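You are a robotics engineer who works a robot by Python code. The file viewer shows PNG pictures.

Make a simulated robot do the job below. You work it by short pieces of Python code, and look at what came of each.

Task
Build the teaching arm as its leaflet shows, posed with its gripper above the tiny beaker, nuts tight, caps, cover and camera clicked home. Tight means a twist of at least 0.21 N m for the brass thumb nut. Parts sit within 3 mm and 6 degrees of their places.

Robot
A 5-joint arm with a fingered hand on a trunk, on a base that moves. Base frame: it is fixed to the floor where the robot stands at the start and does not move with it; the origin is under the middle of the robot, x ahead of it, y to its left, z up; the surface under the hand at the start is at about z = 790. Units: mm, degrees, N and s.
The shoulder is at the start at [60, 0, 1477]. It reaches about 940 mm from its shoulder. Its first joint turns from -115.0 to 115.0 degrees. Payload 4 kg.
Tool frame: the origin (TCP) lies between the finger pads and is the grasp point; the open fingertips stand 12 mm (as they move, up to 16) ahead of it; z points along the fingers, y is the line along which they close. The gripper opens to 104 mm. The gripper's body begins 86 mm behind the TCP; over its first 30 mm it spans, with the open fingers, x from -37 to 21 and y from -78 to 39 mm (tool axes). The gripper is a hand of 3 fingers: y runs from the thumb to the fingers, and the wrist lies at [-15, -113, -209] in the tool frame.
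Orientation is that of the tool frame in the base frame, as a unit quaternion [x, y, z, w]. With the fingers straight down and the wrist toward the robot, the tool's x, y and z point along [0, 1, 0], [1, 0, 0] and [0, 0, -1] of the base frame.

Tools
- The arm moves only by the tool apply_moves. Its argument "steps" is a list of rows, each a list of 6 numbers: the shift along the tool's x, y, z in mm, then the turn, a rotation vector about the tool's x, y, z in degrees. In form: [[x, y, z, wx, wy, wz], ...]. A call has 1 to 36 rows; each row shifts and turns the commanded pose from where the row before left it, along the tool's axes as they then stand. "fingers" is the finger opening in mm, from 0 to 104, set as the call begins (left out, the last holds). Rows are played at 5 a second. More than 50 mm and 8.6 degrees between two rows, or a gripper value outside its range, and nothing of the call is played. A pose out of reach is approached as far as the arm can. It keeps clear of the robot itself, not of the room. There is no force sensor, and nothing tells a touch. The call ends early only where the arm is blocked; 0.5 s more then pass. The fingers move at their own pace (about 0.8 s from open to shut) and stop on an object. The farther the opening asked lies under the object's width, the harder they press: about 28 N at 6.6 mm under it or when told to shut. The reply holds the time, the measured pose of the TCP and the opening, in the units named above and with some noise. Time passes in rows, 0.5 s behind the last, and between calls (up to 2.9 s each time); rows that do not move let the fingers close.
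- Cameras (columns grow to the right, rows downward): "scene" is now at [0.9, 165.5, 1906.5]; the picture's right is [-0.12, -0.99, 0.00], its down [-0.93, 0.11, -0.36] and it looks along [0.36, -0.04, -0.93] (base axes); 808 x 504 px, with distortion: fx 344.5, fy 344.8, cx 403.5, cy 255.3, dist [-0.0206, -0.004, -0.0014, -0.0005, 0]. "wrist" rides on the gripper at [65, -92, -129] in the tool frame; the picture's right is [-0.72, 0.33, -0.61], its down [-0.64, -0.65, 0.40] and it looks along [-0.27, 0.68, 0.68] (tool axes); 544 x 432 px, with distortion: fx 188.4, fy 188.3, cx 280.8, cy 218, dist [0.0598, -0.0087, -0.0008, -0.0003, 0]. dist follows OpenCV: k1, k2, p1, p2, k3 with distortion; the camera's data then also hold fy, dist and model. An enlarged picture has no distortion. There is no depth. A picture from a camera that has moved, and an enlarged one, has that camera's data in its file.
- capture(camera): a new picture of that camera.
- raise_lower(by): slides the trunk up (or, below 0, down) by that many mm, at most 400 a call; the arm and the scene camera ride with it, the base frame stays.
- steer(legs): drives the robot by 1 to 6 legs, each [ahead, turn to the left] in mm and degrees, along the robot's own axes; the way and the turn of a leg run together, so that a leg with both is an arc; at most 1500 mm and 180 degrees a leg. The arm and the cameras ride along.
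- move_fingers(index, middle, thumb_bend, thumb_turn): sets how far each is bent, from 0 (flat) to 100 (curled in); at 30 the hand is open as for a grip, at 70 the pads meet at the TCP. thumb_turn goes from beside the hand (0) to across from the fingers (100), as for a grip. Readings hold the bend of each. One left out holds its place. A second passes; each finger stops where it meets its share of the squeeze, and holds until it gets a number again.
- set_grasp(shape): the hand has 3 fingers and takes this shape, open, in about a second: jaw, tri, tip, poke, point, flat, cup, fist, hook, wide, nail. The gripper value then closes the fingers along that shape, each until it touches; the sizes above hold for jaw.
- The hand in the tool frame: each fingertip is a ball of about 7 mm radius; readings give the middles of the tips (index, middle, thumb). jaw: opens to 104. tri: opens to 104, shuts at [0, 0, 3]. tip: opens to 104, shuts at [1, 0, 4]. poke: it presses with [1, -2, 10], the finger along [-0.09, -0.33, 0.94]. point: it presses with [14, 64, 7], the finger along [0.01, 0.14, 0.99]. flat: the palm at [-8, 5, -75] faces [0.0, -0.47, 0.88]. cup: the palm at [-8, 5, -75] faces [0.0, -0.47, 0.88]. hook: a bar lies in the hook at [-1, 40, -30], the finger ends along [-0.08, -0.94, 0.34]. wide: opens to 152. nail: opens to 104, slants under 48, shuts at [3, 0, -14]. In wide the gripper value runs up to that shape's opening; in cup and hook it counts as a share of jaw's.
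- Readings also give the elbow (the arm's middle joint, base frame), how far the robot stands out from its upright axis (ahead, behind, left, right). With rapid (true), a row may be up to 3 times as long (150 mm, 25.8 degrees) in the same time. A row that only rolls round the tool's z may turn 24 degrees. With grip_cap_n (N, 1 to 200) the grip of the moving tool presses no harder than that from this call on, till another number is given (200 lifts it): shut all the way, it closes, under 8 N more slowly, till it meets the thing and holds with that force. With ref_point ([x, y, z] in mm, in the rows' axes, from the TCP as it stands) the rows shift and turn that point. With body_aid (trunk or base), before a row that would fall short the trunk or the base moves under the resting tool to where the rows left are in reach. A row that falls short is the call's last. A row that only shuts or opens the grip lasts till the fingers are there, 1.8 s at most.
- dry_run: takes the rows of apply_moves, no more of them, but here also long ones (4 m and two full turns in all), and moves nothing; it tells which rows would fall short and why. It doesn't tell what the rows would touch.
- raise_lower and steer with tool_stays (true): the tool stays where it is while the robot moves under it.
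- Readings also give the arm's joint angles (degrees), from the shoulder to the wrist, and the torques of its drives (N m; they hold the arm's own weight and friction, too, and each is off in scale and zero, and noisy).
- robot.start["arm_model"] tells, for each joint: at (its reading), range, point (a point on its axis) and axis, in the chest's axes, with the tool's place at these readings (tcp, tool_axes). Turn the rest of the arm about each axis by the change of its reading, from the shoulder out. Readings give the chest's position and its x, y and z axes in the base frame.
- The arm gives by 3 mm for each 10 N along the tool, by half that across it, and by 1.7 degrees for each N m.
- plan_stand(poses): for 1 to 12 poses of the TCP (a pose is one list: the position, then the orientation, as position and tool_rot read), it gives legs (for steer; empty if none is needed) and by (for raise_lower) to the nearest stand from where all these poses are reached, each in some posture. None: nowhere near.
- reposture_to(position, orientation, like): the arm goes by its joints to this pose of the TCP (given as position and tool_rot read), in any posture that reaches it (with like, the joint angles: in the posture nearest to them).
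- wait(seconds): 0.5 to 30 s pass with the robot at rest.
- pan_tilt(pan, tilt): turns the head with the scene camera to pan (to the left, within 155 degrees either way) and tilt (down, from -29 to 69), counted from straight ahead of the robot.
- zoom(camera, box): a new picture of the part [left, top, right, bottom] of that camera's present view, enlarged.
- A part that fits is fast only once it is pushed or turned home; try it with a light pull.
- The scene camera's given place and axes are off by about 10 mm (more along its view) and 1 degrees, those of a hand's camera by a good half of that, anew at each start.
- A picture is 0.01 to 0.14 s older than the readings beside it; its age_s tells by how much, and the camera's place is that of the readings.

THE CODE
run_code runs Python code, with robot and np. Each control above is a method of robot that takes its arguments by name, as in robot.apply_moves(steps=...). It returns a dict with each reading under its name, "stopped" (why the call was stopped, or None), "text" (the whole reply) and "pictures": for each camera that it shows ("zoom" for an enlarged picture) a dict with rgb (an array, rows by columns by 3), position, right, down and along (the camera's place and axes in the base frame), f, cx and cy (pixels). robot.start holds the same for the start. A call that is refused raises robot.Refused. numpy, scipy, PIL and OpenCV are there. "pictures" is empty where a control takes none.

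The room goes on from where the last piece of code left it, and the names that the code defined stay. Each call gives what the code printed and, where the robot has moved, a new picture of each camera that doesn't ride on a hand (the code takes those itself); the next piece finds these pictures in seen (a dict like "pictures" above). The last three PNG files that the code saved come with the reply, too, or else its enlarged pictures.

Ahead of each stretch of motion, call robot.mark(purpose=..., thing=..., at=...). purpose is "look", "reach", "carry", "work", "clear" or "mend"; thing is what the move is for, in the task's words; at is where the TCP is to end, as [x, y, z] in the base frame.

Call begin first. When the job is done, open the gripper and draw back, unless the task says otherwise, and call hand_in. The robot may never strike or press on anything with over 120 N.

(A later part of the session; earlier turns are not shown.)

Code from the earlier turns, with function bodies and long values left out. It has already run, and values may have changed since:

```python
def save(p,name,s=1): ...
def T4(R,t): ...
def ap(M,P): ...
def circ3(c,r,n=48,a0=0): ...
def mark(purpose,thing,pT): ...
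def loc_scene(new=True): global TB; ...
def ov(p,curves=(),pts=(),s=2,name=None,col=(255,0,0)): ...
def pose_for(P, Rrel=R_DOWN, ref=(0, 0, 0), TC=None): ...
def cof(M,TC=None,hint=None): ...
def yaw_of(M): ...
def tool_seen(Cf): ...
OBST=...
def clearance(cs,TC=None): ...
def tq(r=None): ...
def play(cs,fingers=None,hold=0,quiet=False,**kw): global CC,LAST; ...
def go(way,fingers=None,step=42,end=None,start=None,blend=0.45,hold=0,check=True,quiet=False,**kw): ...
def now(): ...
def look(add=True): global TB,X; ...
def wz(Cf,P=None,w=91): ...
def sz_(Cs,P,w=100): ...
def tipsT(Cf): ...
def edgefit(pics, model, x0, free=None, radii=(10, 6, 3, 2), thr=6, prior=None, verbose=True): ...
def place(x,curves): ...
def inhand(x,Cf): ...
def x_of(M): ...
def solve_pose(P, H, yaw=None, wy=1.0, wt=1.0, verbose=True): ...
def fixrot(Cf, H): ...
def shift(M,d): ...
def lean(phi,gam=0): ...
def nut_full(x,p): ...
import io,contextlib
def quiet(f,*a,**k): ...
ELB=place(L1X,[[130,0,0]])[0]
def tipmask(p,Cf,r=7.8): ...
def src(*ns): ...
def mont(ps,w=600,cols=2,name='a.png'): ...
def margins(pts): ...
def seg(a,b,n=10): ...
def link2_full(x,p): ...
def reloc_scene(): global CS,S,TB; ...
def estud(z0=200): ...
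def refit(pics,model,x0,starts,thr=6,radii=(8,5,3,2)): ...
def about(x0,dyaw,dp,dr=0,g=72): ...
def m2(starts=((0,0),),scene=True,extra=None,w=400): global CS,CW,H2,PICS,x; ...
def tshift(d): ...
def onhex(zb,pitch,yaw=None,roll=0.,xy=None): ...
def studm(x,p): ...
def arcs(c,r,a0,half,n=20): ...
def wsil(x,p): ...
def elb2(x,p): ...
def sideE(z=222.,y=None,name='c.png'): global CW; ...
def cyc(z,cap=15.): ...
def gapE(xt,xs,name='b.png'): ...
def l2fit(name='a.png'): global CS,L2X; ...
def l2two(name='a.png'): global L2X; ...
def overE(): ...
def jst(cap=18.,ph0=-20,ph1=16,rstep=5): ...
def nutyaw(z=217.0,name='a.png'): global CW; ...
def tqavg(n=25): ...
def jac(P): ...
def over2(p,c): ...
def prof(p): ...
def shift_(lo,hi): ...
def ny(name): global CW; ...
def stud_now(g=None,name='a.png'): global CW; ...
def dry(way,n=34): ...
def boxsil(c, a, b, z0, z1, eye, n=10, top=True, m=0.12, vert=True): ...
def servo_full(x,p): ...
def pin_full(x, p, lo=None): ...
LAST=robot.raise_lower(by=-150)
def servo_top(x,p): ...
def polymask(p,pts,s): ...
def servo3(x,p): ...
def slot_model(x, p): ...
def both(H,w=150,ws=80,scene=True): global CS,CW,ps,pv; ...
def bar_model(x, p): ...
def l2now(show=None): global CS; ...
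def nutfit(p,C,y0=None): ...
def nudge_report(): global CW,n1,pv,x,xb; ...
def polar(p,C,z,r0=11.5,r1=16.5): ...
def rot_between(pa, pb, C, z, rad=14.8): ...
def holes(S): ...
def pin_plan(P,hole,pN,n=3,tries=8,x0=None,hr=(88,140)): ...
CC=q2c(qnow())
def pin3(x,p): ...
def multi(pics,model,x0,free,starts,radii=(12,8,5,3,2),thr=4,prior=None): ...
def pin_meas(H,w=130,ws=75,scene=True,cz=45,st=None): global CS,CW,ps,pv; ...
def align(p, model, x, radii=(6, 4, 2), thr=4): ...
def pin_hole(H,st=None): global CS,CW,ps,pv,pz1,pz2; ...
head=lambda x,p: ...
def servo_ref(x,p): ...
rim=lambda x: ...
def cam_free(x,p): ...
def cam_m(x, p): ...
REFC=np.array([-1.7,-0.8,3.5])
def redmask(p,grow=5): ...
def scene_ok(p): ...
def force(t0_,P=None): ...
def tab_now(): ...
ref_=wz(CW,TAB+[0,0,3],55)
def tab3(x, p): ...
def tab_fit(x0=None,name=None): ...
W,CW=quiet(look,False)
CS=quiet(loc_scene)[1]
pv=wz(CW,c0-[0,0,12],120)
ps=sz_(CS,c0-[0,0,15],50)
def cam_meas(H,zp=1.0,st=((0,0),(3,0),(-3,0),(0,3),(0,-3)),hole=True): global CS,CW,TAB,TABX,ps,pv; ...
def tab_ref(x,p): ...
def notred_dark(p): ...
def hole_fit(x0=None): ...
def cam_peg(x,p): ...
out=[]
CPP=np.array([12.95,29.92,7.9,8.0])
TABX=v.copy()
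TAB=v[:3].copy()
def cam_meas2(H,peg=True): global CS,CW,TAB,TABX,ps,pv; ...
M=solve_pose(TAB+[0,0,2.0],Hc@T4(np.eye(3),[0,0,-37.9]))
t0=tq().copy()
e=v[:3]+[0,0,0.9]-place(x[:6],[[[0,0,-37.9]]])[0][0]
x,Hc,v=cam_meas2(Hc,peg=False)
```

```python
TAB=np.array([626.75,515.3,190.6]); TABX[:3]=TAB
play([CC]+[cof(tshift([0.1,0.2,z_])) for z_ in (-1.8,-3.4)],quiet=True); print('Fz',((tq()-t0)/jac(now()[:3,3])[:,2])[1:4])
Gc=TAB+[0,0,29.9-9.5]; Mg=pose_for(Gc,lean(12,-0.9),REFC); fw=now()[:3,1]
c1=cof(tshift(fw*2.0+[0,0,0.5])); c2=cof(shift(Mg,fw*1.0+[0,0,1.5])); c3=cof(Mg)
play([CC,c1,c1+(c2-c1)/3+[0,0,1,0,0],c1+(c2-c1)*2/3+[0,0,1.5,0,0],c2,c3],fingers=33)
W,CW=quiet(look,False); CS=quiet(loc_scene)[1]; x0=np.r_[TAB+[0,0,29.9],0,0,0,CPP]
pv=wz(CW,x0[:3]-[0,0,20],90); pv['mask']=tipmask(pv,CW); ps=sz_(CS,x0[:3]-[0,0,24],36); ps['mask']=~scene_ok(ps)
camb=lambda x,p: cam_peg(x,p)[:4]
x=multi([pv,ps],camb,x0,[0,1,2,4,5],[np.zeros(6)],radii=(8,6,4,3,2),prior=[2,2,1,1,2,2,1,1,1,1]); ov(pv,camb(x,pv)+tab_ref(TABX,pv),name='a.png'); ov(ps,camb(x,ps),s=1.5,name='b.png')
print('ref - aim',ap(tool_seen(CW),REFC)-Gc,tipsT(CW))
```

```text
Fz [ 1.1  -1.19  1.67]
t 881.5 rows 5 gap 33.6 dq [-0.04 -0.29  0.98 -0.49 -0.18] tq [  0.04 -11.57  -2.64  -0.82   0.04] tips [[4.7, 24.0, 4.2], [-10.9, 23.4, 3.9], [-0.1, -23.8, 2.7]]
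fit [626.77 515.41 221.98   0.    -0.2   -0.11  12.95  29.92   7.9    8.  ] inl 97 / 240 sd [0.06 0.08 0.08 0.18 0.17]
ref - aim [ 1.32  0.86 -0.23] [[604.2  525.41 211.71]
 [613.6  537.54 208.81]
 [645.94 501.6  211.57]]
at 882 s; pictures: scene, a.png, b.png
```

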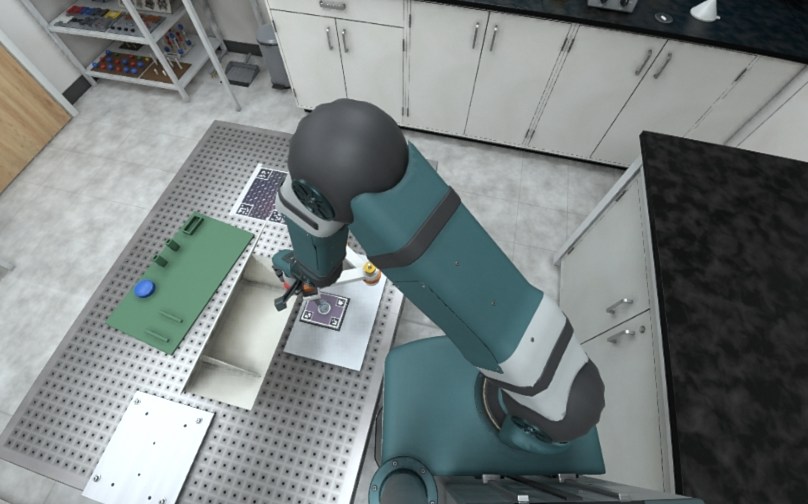

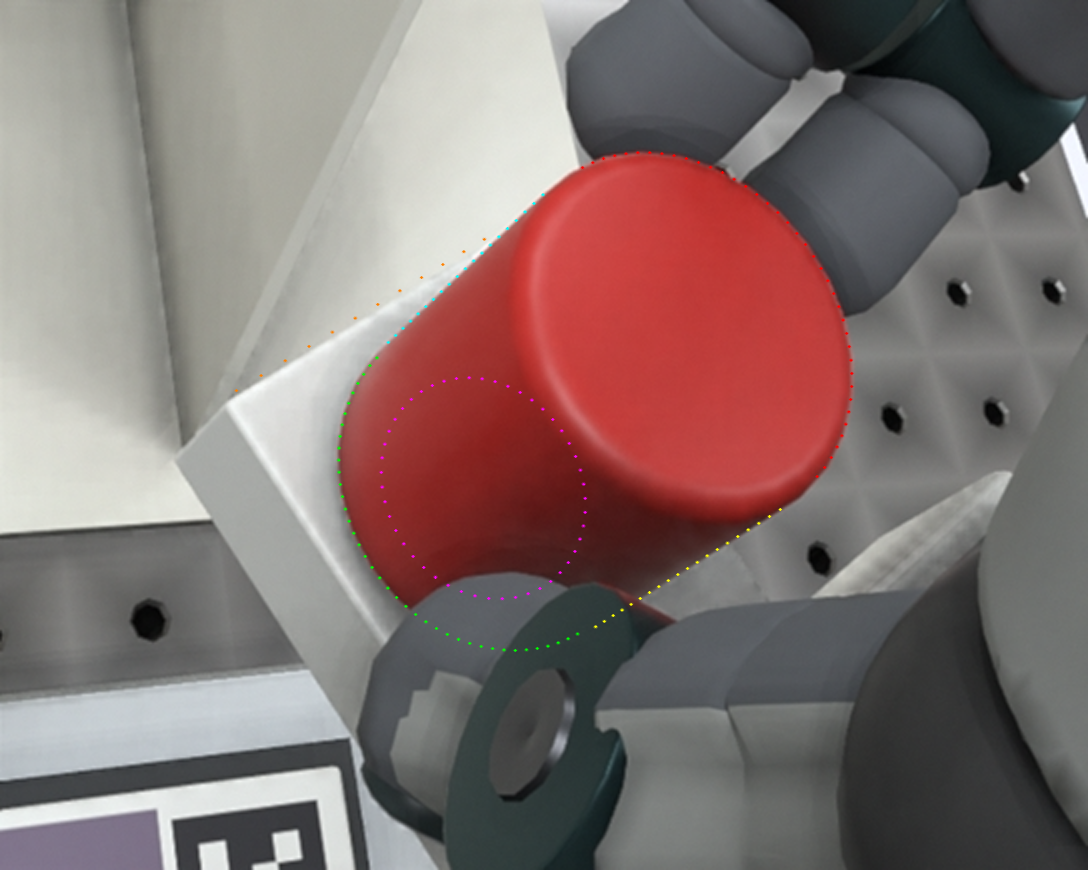

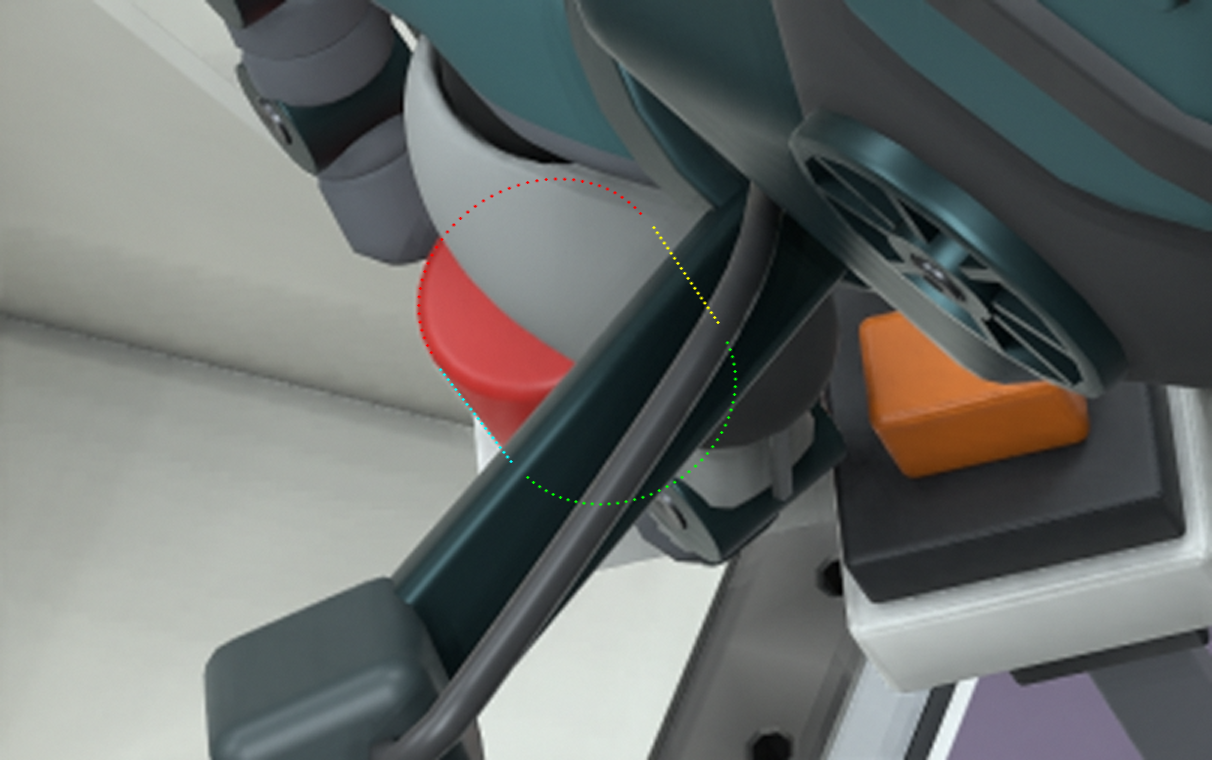

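```python
now_=wz(CW,TAB+[0,0,4],55); mont([ref_,now_],w=760,name='a.png')
def foot_gap(p,x0,t0_):
    # camera's foot and the tab's top edges in one wrist picture, the camera's axis through the hole
    def m(v,p):
        T=np.r_[v[:3],t0_[3],0,0]; c=cam_peg(np.r_[v[:2],v[2]+29.92+v[3],0,0,0,CPP],p)
        return place(T,[seg([16,-2,0],[16,13,0],12),seg([-2,14.65,-.25],[14,14.65,-.25],14),seg([-2,14.9,-11.8],[14,14.9,-11.8],14)])+c[:4]
    q=dict(p); q['mask']=p.get('mask',np.zeros(p['rgb'].shape[:2],bool))
    v=edgefit([q],m,np.r_[t0_[:3],x0],free=[0,1,3],radii=(10,6,4,2),thr=3); return v,ov(q,m(v,q))
now_['mask']=tipmask(now_,CW); v1,i1=foot_gap(now_,0.5,np.r_[626.75,515.3,191,-152.6]); v2,i2=foot_gap(ref_,0,np.r_[630.4,514,188,-151.6]); mont([i2,i1],w=760,name='b.png')
```

```text
fit [626.88 515.4  191.     0.96] inl 68 / 160 sd [0.01 0.01 0.04]
fit [629.92 514.34 188.     0.63] inl 80 / 160 sd [0.02 0.02 0.04]
at 882 s; pictures: a.png, b.png
```

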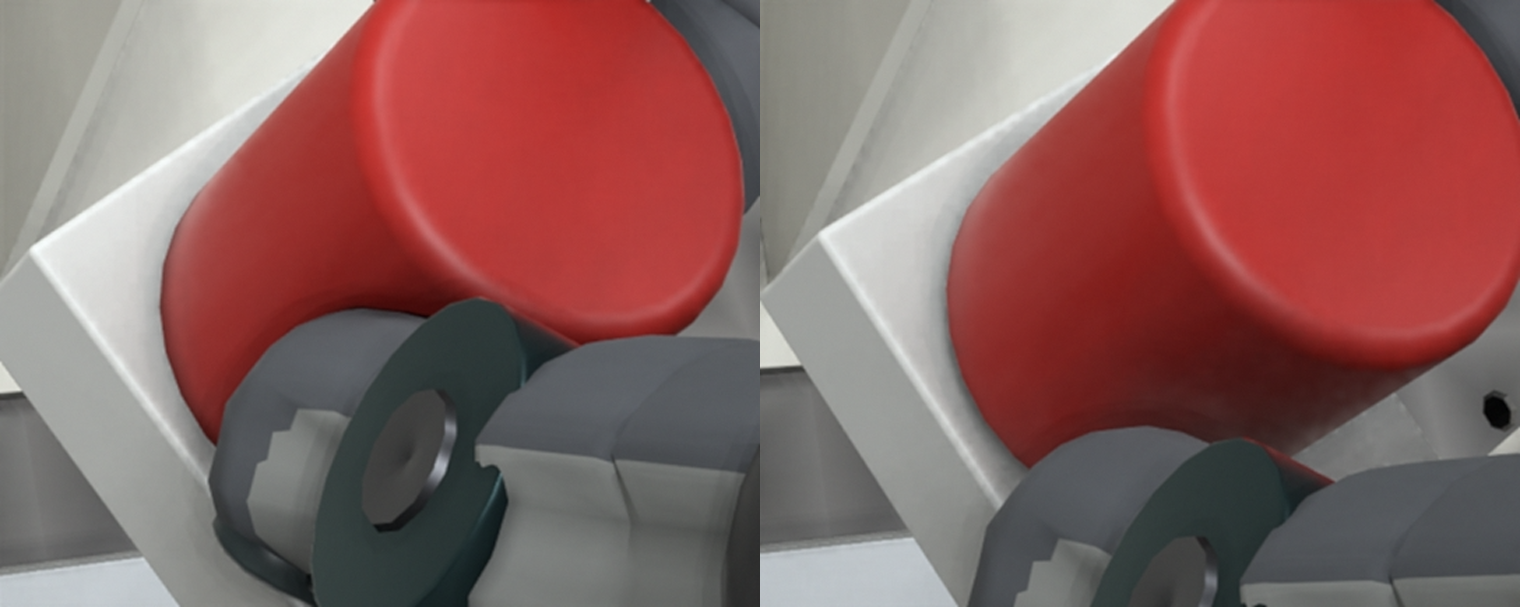

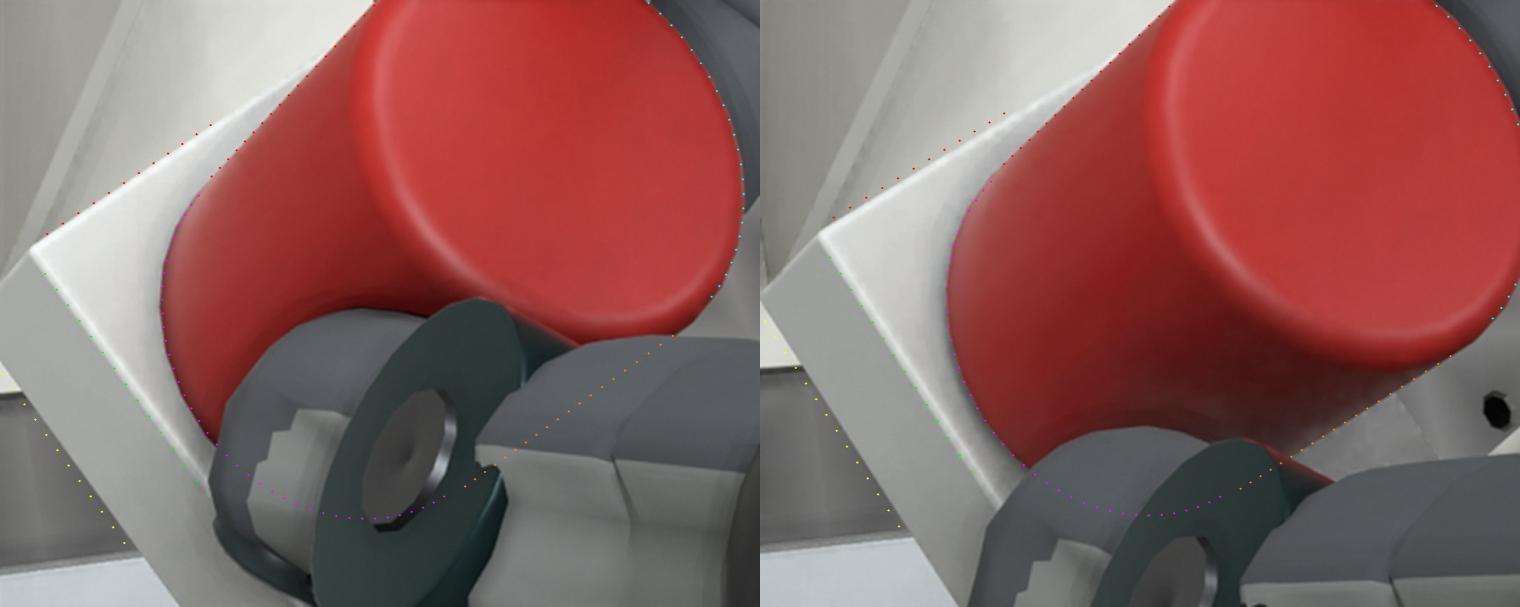

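```python
Gc=np.r_[x[:2],x[2]-9.5]; e=Gc-ap(tool_seen(CW),REFC)
play([CC,cof(tshift(e))],fingers=0,hold=3,grip_cap_n=26.0,quiet=True); t0=tq().copy(); CN=CC.copy()
W,CW=quiet(look,False); z_free=tool_seen(CW)[2,3]; print('gripped',LAST['fingertips'],t0,z_free)
pic0=wz(CW,TAB+[0,0,4],55)
mark('work','red camera (click home)',now()[:3,3]-[0,0,7])
play([CC]+[cof(tshift([0,0,z_])) for z_ in (-2,-5,-8,-11,-13.5,-16)],quiet=True,hold=2); print('Fz by joints',((tq()-t0)/jac(now()[:3,3])[:,2])[1:4],'F',force(t0),LAST['fingertips'],LAST['finger_gap'])
W,CW=quiet(look,False); print('tool z',tool_seen(CW)[2,3]); pic1=wz(CW,TAB+[0,0,0],55); mont([pic0,pic1],w=760,name='a.png'); CS=quiet(loc_scene)[1]; save(sz_(CS,[690,570,190],130),'b.png',1.5)
```

```text
gripped [[5.9, 17.5, 3.3], [-10.1, 14.9, 4.5], [-0.4, -19.1, 2.5]] [ -0.35 -11.33  -2.82  -0.85   0.08] 216.6008390245807
Fz by joints [-14.37 -20.66 -24.16] F [  4.13  -0.52 -11.75] [[7.4, 13.9, 3.7], [-10.8, 14.3, 2.8], [0.1, -17.7, 2.7]] 17.2
tool z 210.75826346435267
at 885 s; pictures: scene, a.png, b.png
```

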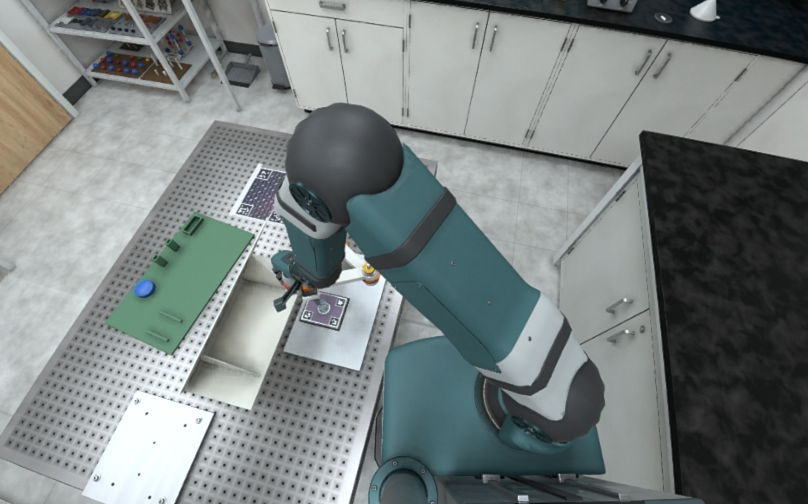

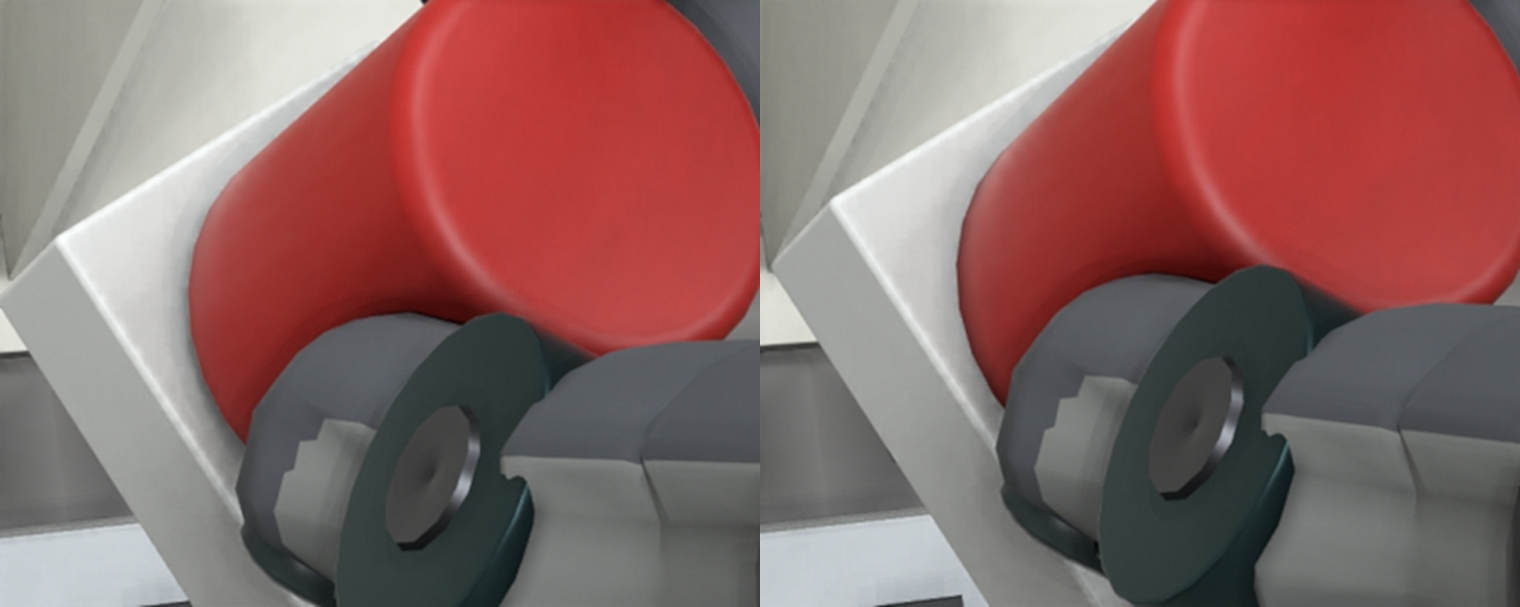

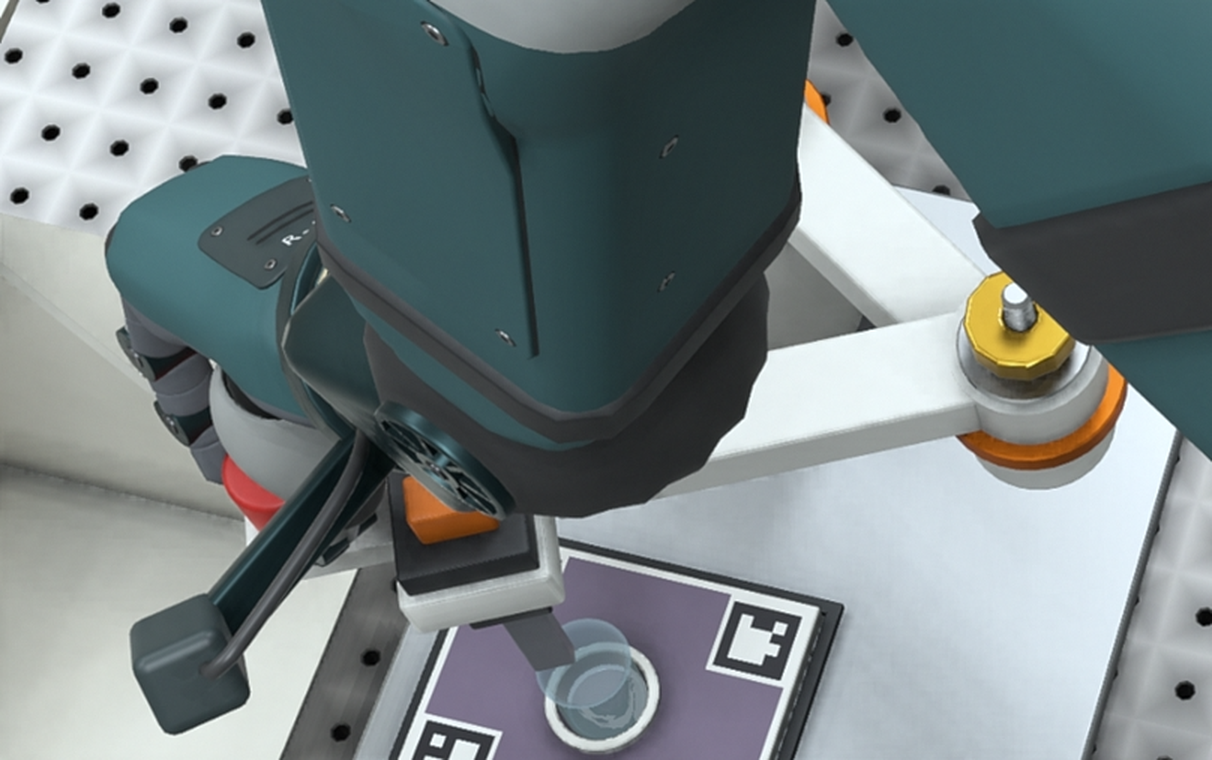

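```python
mark('work','red camera (light pull)',now()[:3,3]+[0,0,6])
play([CC]+[cof(tshift([0,0,z_])) for z_ in (4,8,12,15.5)],quiet=True,hold=1); print('tq change',tq()-t0,'F',force(t0),LAST['fingertips'],LAST['finger_gap'])
W,CW=quiet(look,False); print('tool z',tool_seen(CW)[2,3],z_free); pic2=wz(CW,TAB+[0,0,4],55); mont([pic0,pic1,pic2],w=760,name='a.png')
```

```text
tq change [ 1.01 -1.    0.07 -0.13  0.  ] F [2.09 1.36 2.83] [[5.7, 14.9, 4.6], [-12.2, 14.3, 3.0], [0.1, -17.7, 2.7]] 16.2
tool z 215.34023575014032 216.6008390245807
at 886 s; pictures: scene, a.png
```

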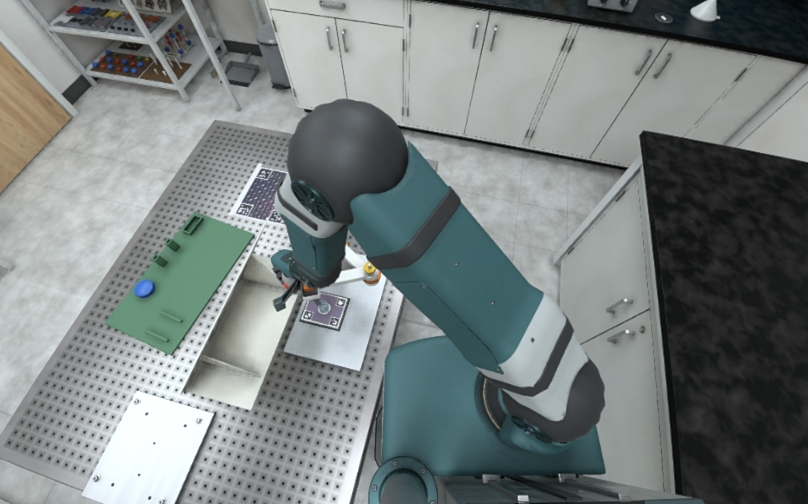

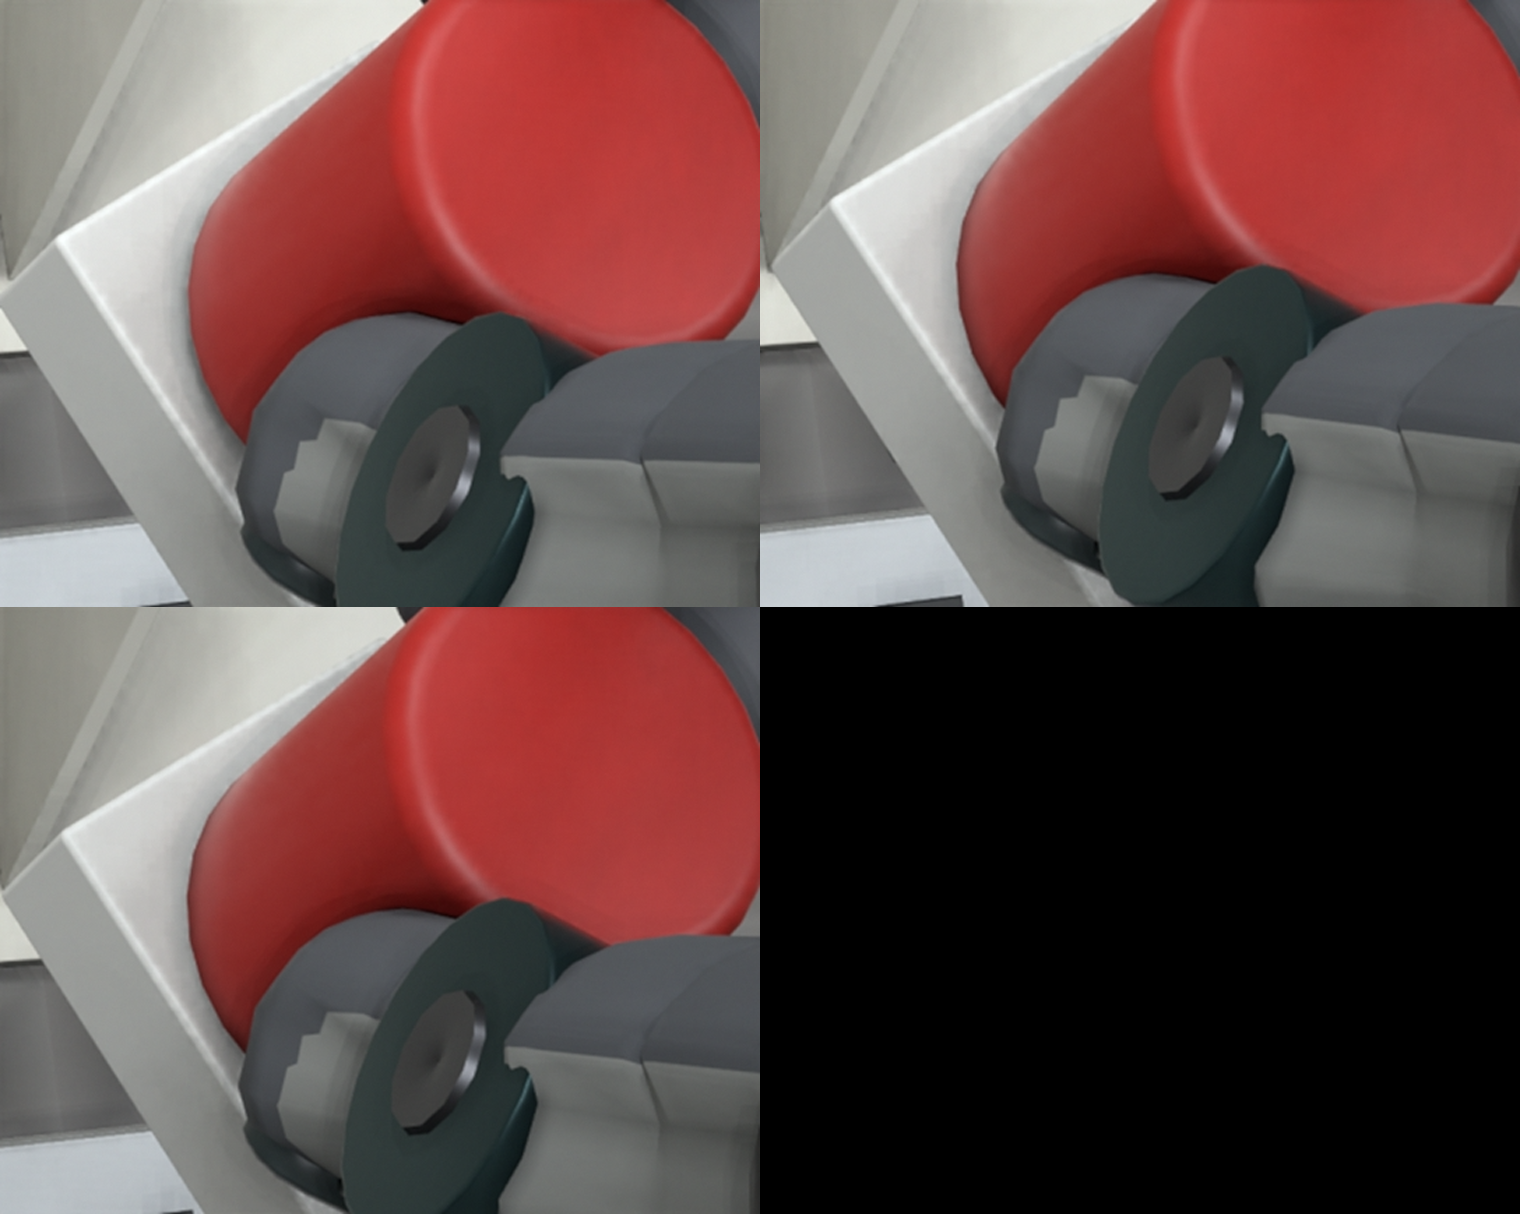

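```python
play([CC,cof(tshift([0,0,1.1]))],quiet=True,hold=1); print('tq change',tq()-t0,'F',force(t0),LAST['fingertips'],LAST['finger_gap'])
W,CW=quiet(look,False); print('tool z',tool_seen(CW)[2,3],z_free); pic3=wz(CW,TAB+[0,0,4],55); mont([pic2,pic3],w=760,name='a.png')
```

```text
tq change [-0.07 -2.52 -1.55 -0.64  0.17] F [-0.86  0.13  4.31] [[5.7, 14.9, 4.6], [-12.2, 14.3, 3.0], [0.1, -17.7, 2.7]] 16.2
tool z 215.65848084463317 216.6008390245807
at 887 s; pictures: scene, a.png
```

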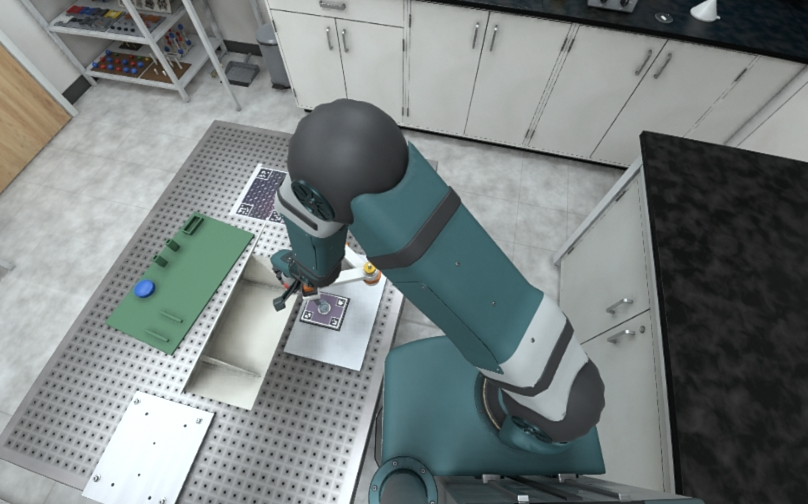

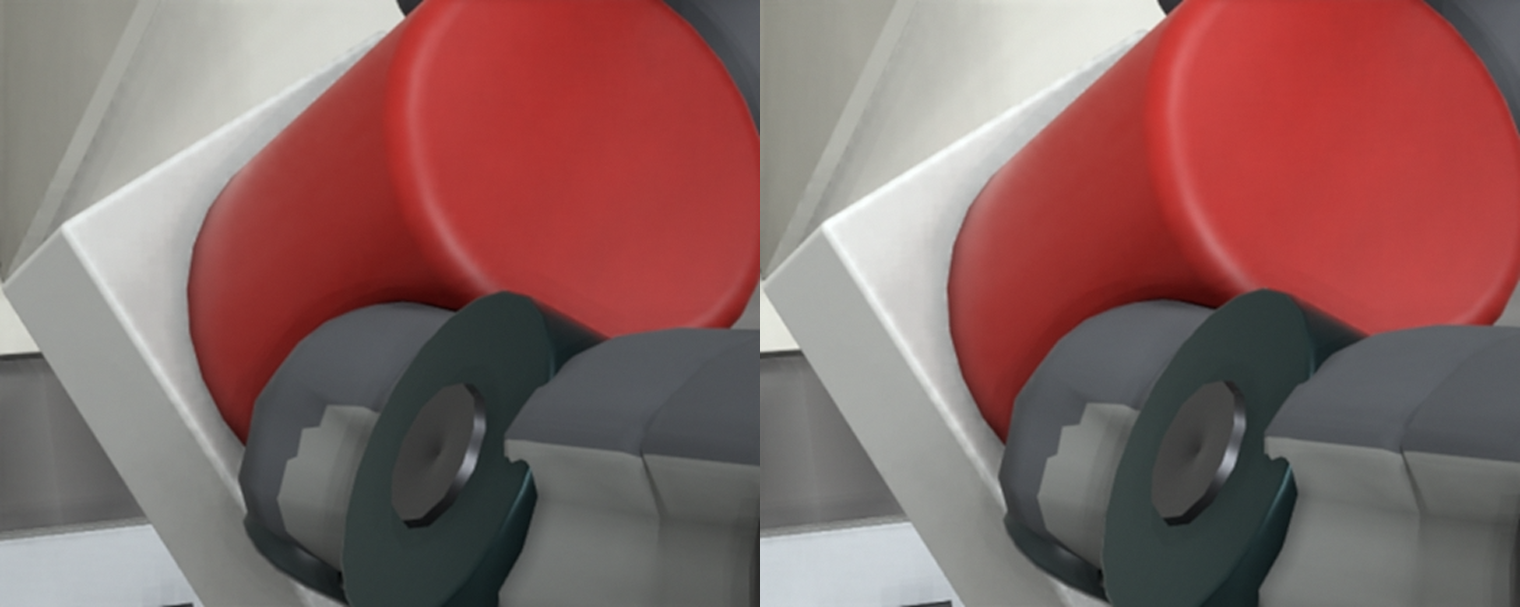

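```python
mark('clear','red camera',now()[:3,3]+[0,0,38])
play([CC]+[cof(tshift([0,0,z_])) for z_ in (-1.5,-1.5,6,22,38)],fingers=34,quiet=True)
def arm_state(show=False):
    # red camera's axis (wrist + scene) and elbow nut (scene) give both links' directions
    global CW,CS,CAMX,ELB,SRV
    W,CW=quiet(look,False); CS=quiet(loc_scene)[1]
    p1=wz(CW,CAMX[:3]-[0,0,15],90); p1['mask']=tipmask(p1,CW); p2=sz_(CS,CAMX[:3]-[0,0,15],30); p2['mask']=~scene_ok(p2)
    b_=io.StringIO()
    with contextlib.redirect_stdout(b_):
        CAMX=multi([p1,p2],camb,CAMX,[0,1,2],[np.r_[a,b,0,0,0,0] for a,b in ((0,0),(2,-2),(4,-3))],radii=(14,10,6,4,2),prior=[6,6,.7,1,1,1,1,1,1,1])
        p3=sz_(CS,np.r_[ELB,215],26); n=nutfit(p3,np.r_[ELB,217]); ELB=n[:2].copy()
    u_=(CAMX[:2]-ELB)/np.linalg.norm(CAMX[:2]-ELB); SRV=CAMX[:2]-42*u_
    a1=np.degrees(np.arctan2(ELB[1]-670.4,ELB[0]-686.25)); a2=np.degrees(np.arctan2(u_[1],u_[0]))
    print('camera',CAMX[:3],'elbow',ELB,'link1 %.2f link2 %.2f rel %.2f'%(a1,a2,a2-a1),'nut yaw %.1f'%(n[3]%30),'servo - beaker',SRV-[669.3,530.5],[l.split('inl')[1][:10] for l in b_.getvalue().split('\n') if 'inl' in l])
    if show: mont([ov(p1,camb(CAMX,p1)),ov(p2,camb(CAMX,p2)),ov(p3,nut_full(n,p3))],w=750,name='a.png')
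    return p3
CAMX=np.r_[626.8,515.4,221,0,0,0,CPP]; ELB=np.array([797.7,603.0]); NUTC=arm_state(True)
u2=(CAMX[:2]-ELB)/np.linalg.norm(CAMX[:2]-ELB); nn=np.array([u2[1],-u2[0]]); print(u2,nn)
IDX=np.array([6.,57,3.3]); Pi=np.r_[SRV+nn*(36.9+7+4.5)+u2*4,190.5]; Ms=pose_for(Pi,lean(20,-0.9),IDX); print(yaw_of(Ms),ap(Ms,[[6,57,3.3],[-11,57,4],[0,-58,2]]))
OBST['servo']=np.vstack([place(np.r_[SRV,211,np.degrees(np.arctan2(nn[1],nn[0])),0,0],[np.array([(a,b,c) for a in np.linspace(-36,36,9) for b in (-19,0,19) for c in (0,-32)]+[(a,b,16) for a in (-27,-15,15,27) for b in (-10,10)]+[(0,0,25)])])[0],circ3(CAMX[:3],13,10)])
print(clearance([cof(Ms)]))
```

```text
camera [626.59 515.93 220.95] elbow [797.57 602.8 ] link1 -31.27 link2 -153.07 rel -121.80 nut yaw 24.2 servo - beaker [-5.26  4.46] [' 112 / 240']
[-0.89 -0.45] [-0.45  0.89]
129.9792294421911 [[638.55 576.3  190.5 ]
 [650.54 586.48 184.03]
 [717.08 492.1  187.86]]
{'post': (84, 'palm'), 'link1': (76, 'palm'), 'link2': (25, 'palm'), 'servo': (11, 'palm')}
at 890 s; pictures: scene, a.png
```

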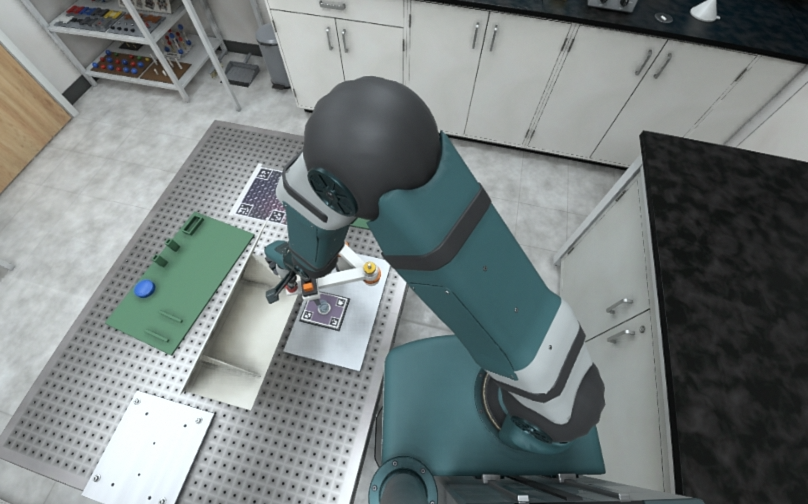

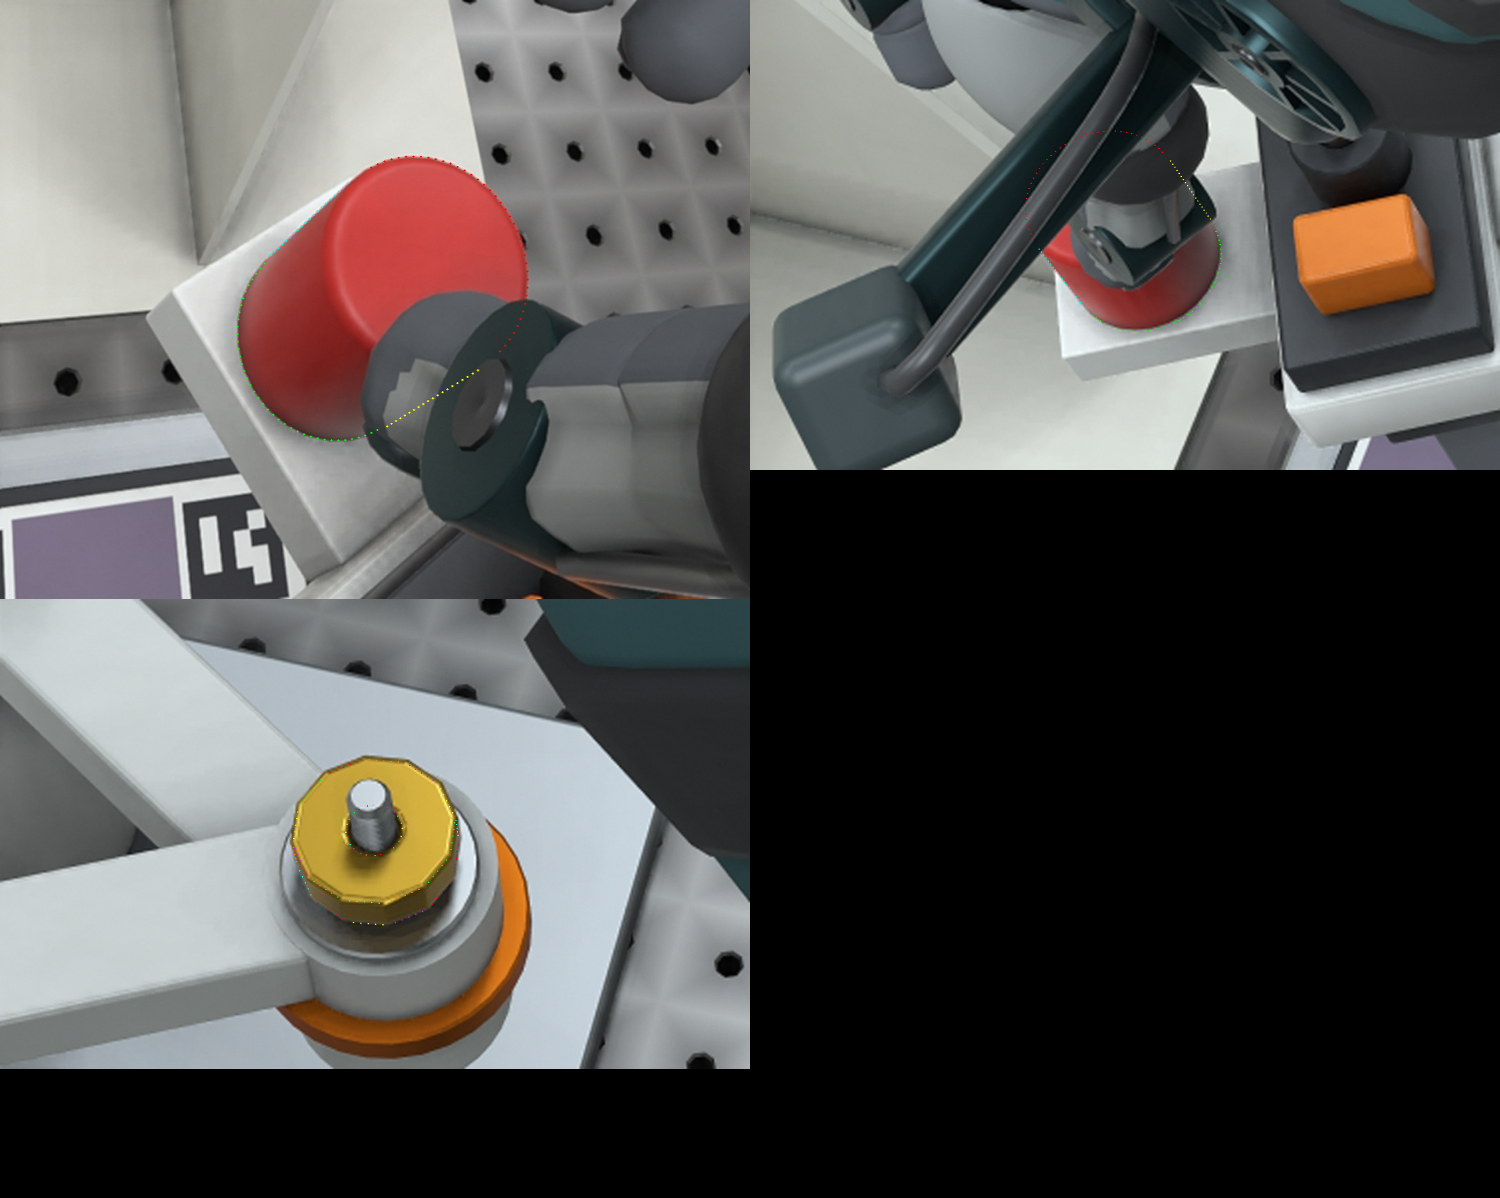

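```python
p3=arm_state(True)
r=robot.capture(camera='scene'); 
from PIL import Image
Image.fromarray(r['pictures']['scene']['rgb']).save('s.png')
r=robot.capture(camera='wrist'); Image.fromarray(r['pictures']['wrist']['rgb']).resize((1088,864)).save('w.png')
import linecache
n=max(int(k[4:]) for k in linecache.cache if k.startswith('code') and k[4:].isdigit())
print(n)
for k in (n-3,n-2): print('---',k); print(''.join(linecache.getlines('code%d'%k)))
```

```text
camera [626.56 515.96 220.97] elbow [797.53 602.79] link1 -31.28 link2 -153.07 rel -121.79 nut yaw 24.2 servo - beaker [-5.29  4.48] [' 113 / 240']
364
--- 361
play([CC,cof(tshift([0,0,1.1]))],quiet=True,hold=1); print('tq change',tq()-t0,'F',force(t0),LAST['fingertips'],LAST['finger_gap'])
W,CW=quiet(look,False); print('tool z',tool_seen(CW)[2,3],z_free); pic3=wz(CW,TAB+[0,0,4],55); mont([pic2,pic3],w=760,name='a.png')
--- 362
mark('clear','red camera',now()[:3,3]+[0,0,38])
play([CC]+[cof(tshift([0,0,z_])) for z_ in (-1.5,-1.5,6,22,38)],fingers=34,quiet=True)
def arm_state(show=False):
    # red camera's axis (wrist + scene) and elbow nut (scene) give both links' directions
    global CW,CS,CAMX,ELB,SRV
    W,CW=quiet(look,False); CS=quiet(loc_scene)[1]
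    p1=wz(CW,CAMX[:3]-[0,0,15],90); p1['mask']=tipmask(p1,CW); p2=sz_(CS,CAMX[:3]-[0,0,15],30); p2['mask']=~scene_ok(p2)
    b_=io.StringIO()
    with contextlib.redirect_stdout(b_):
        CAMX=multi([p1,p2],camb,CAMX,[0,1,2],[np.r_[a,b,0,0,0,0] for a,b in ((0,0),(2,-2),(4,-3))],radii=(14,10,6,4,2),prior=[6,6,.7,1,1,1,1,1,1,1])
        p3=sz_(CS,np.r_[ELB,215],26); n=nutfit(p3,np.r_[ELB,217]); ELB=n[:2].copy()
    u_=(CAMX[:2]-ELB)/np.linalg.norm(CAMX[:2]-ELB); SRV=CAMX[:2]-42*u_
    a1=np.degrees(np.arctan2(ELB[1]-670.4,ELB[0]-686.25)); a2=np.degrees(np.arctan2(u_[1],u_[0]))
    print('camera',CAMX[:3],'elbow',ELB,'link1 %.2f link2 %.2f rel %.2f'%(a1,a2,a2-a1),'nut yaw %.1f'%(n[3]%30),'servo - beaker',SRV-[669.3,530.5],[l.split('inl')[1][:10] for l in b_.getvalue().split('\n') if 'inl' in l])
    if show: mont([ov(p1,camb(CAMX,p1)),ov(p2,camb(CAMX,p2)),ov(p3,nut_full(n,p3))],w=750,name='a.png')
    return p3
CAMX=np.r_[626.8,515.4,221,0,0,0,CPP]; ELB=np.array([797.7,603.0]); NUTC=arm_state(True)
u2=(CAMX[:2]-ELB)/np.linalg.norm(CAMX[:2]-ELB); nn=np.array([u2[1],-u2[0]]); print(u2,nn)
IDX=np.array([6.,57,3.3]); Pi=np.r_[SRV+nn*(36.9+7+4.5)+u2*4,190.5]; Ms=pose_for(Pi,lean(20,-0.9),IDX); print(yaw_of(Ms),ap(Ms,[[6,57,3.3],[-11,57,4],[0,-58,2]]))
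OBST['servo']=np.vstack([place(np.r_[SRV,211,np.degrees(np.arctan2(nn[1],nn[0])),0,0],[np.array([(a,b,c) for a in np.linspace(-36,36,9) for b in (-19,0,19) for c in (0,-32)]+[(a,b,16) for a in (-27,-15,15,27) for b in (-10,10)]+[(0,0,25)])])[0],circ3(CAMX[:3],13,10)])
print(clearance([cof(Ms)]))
at 890 s; pictures: a.png, s.png, w.png
```

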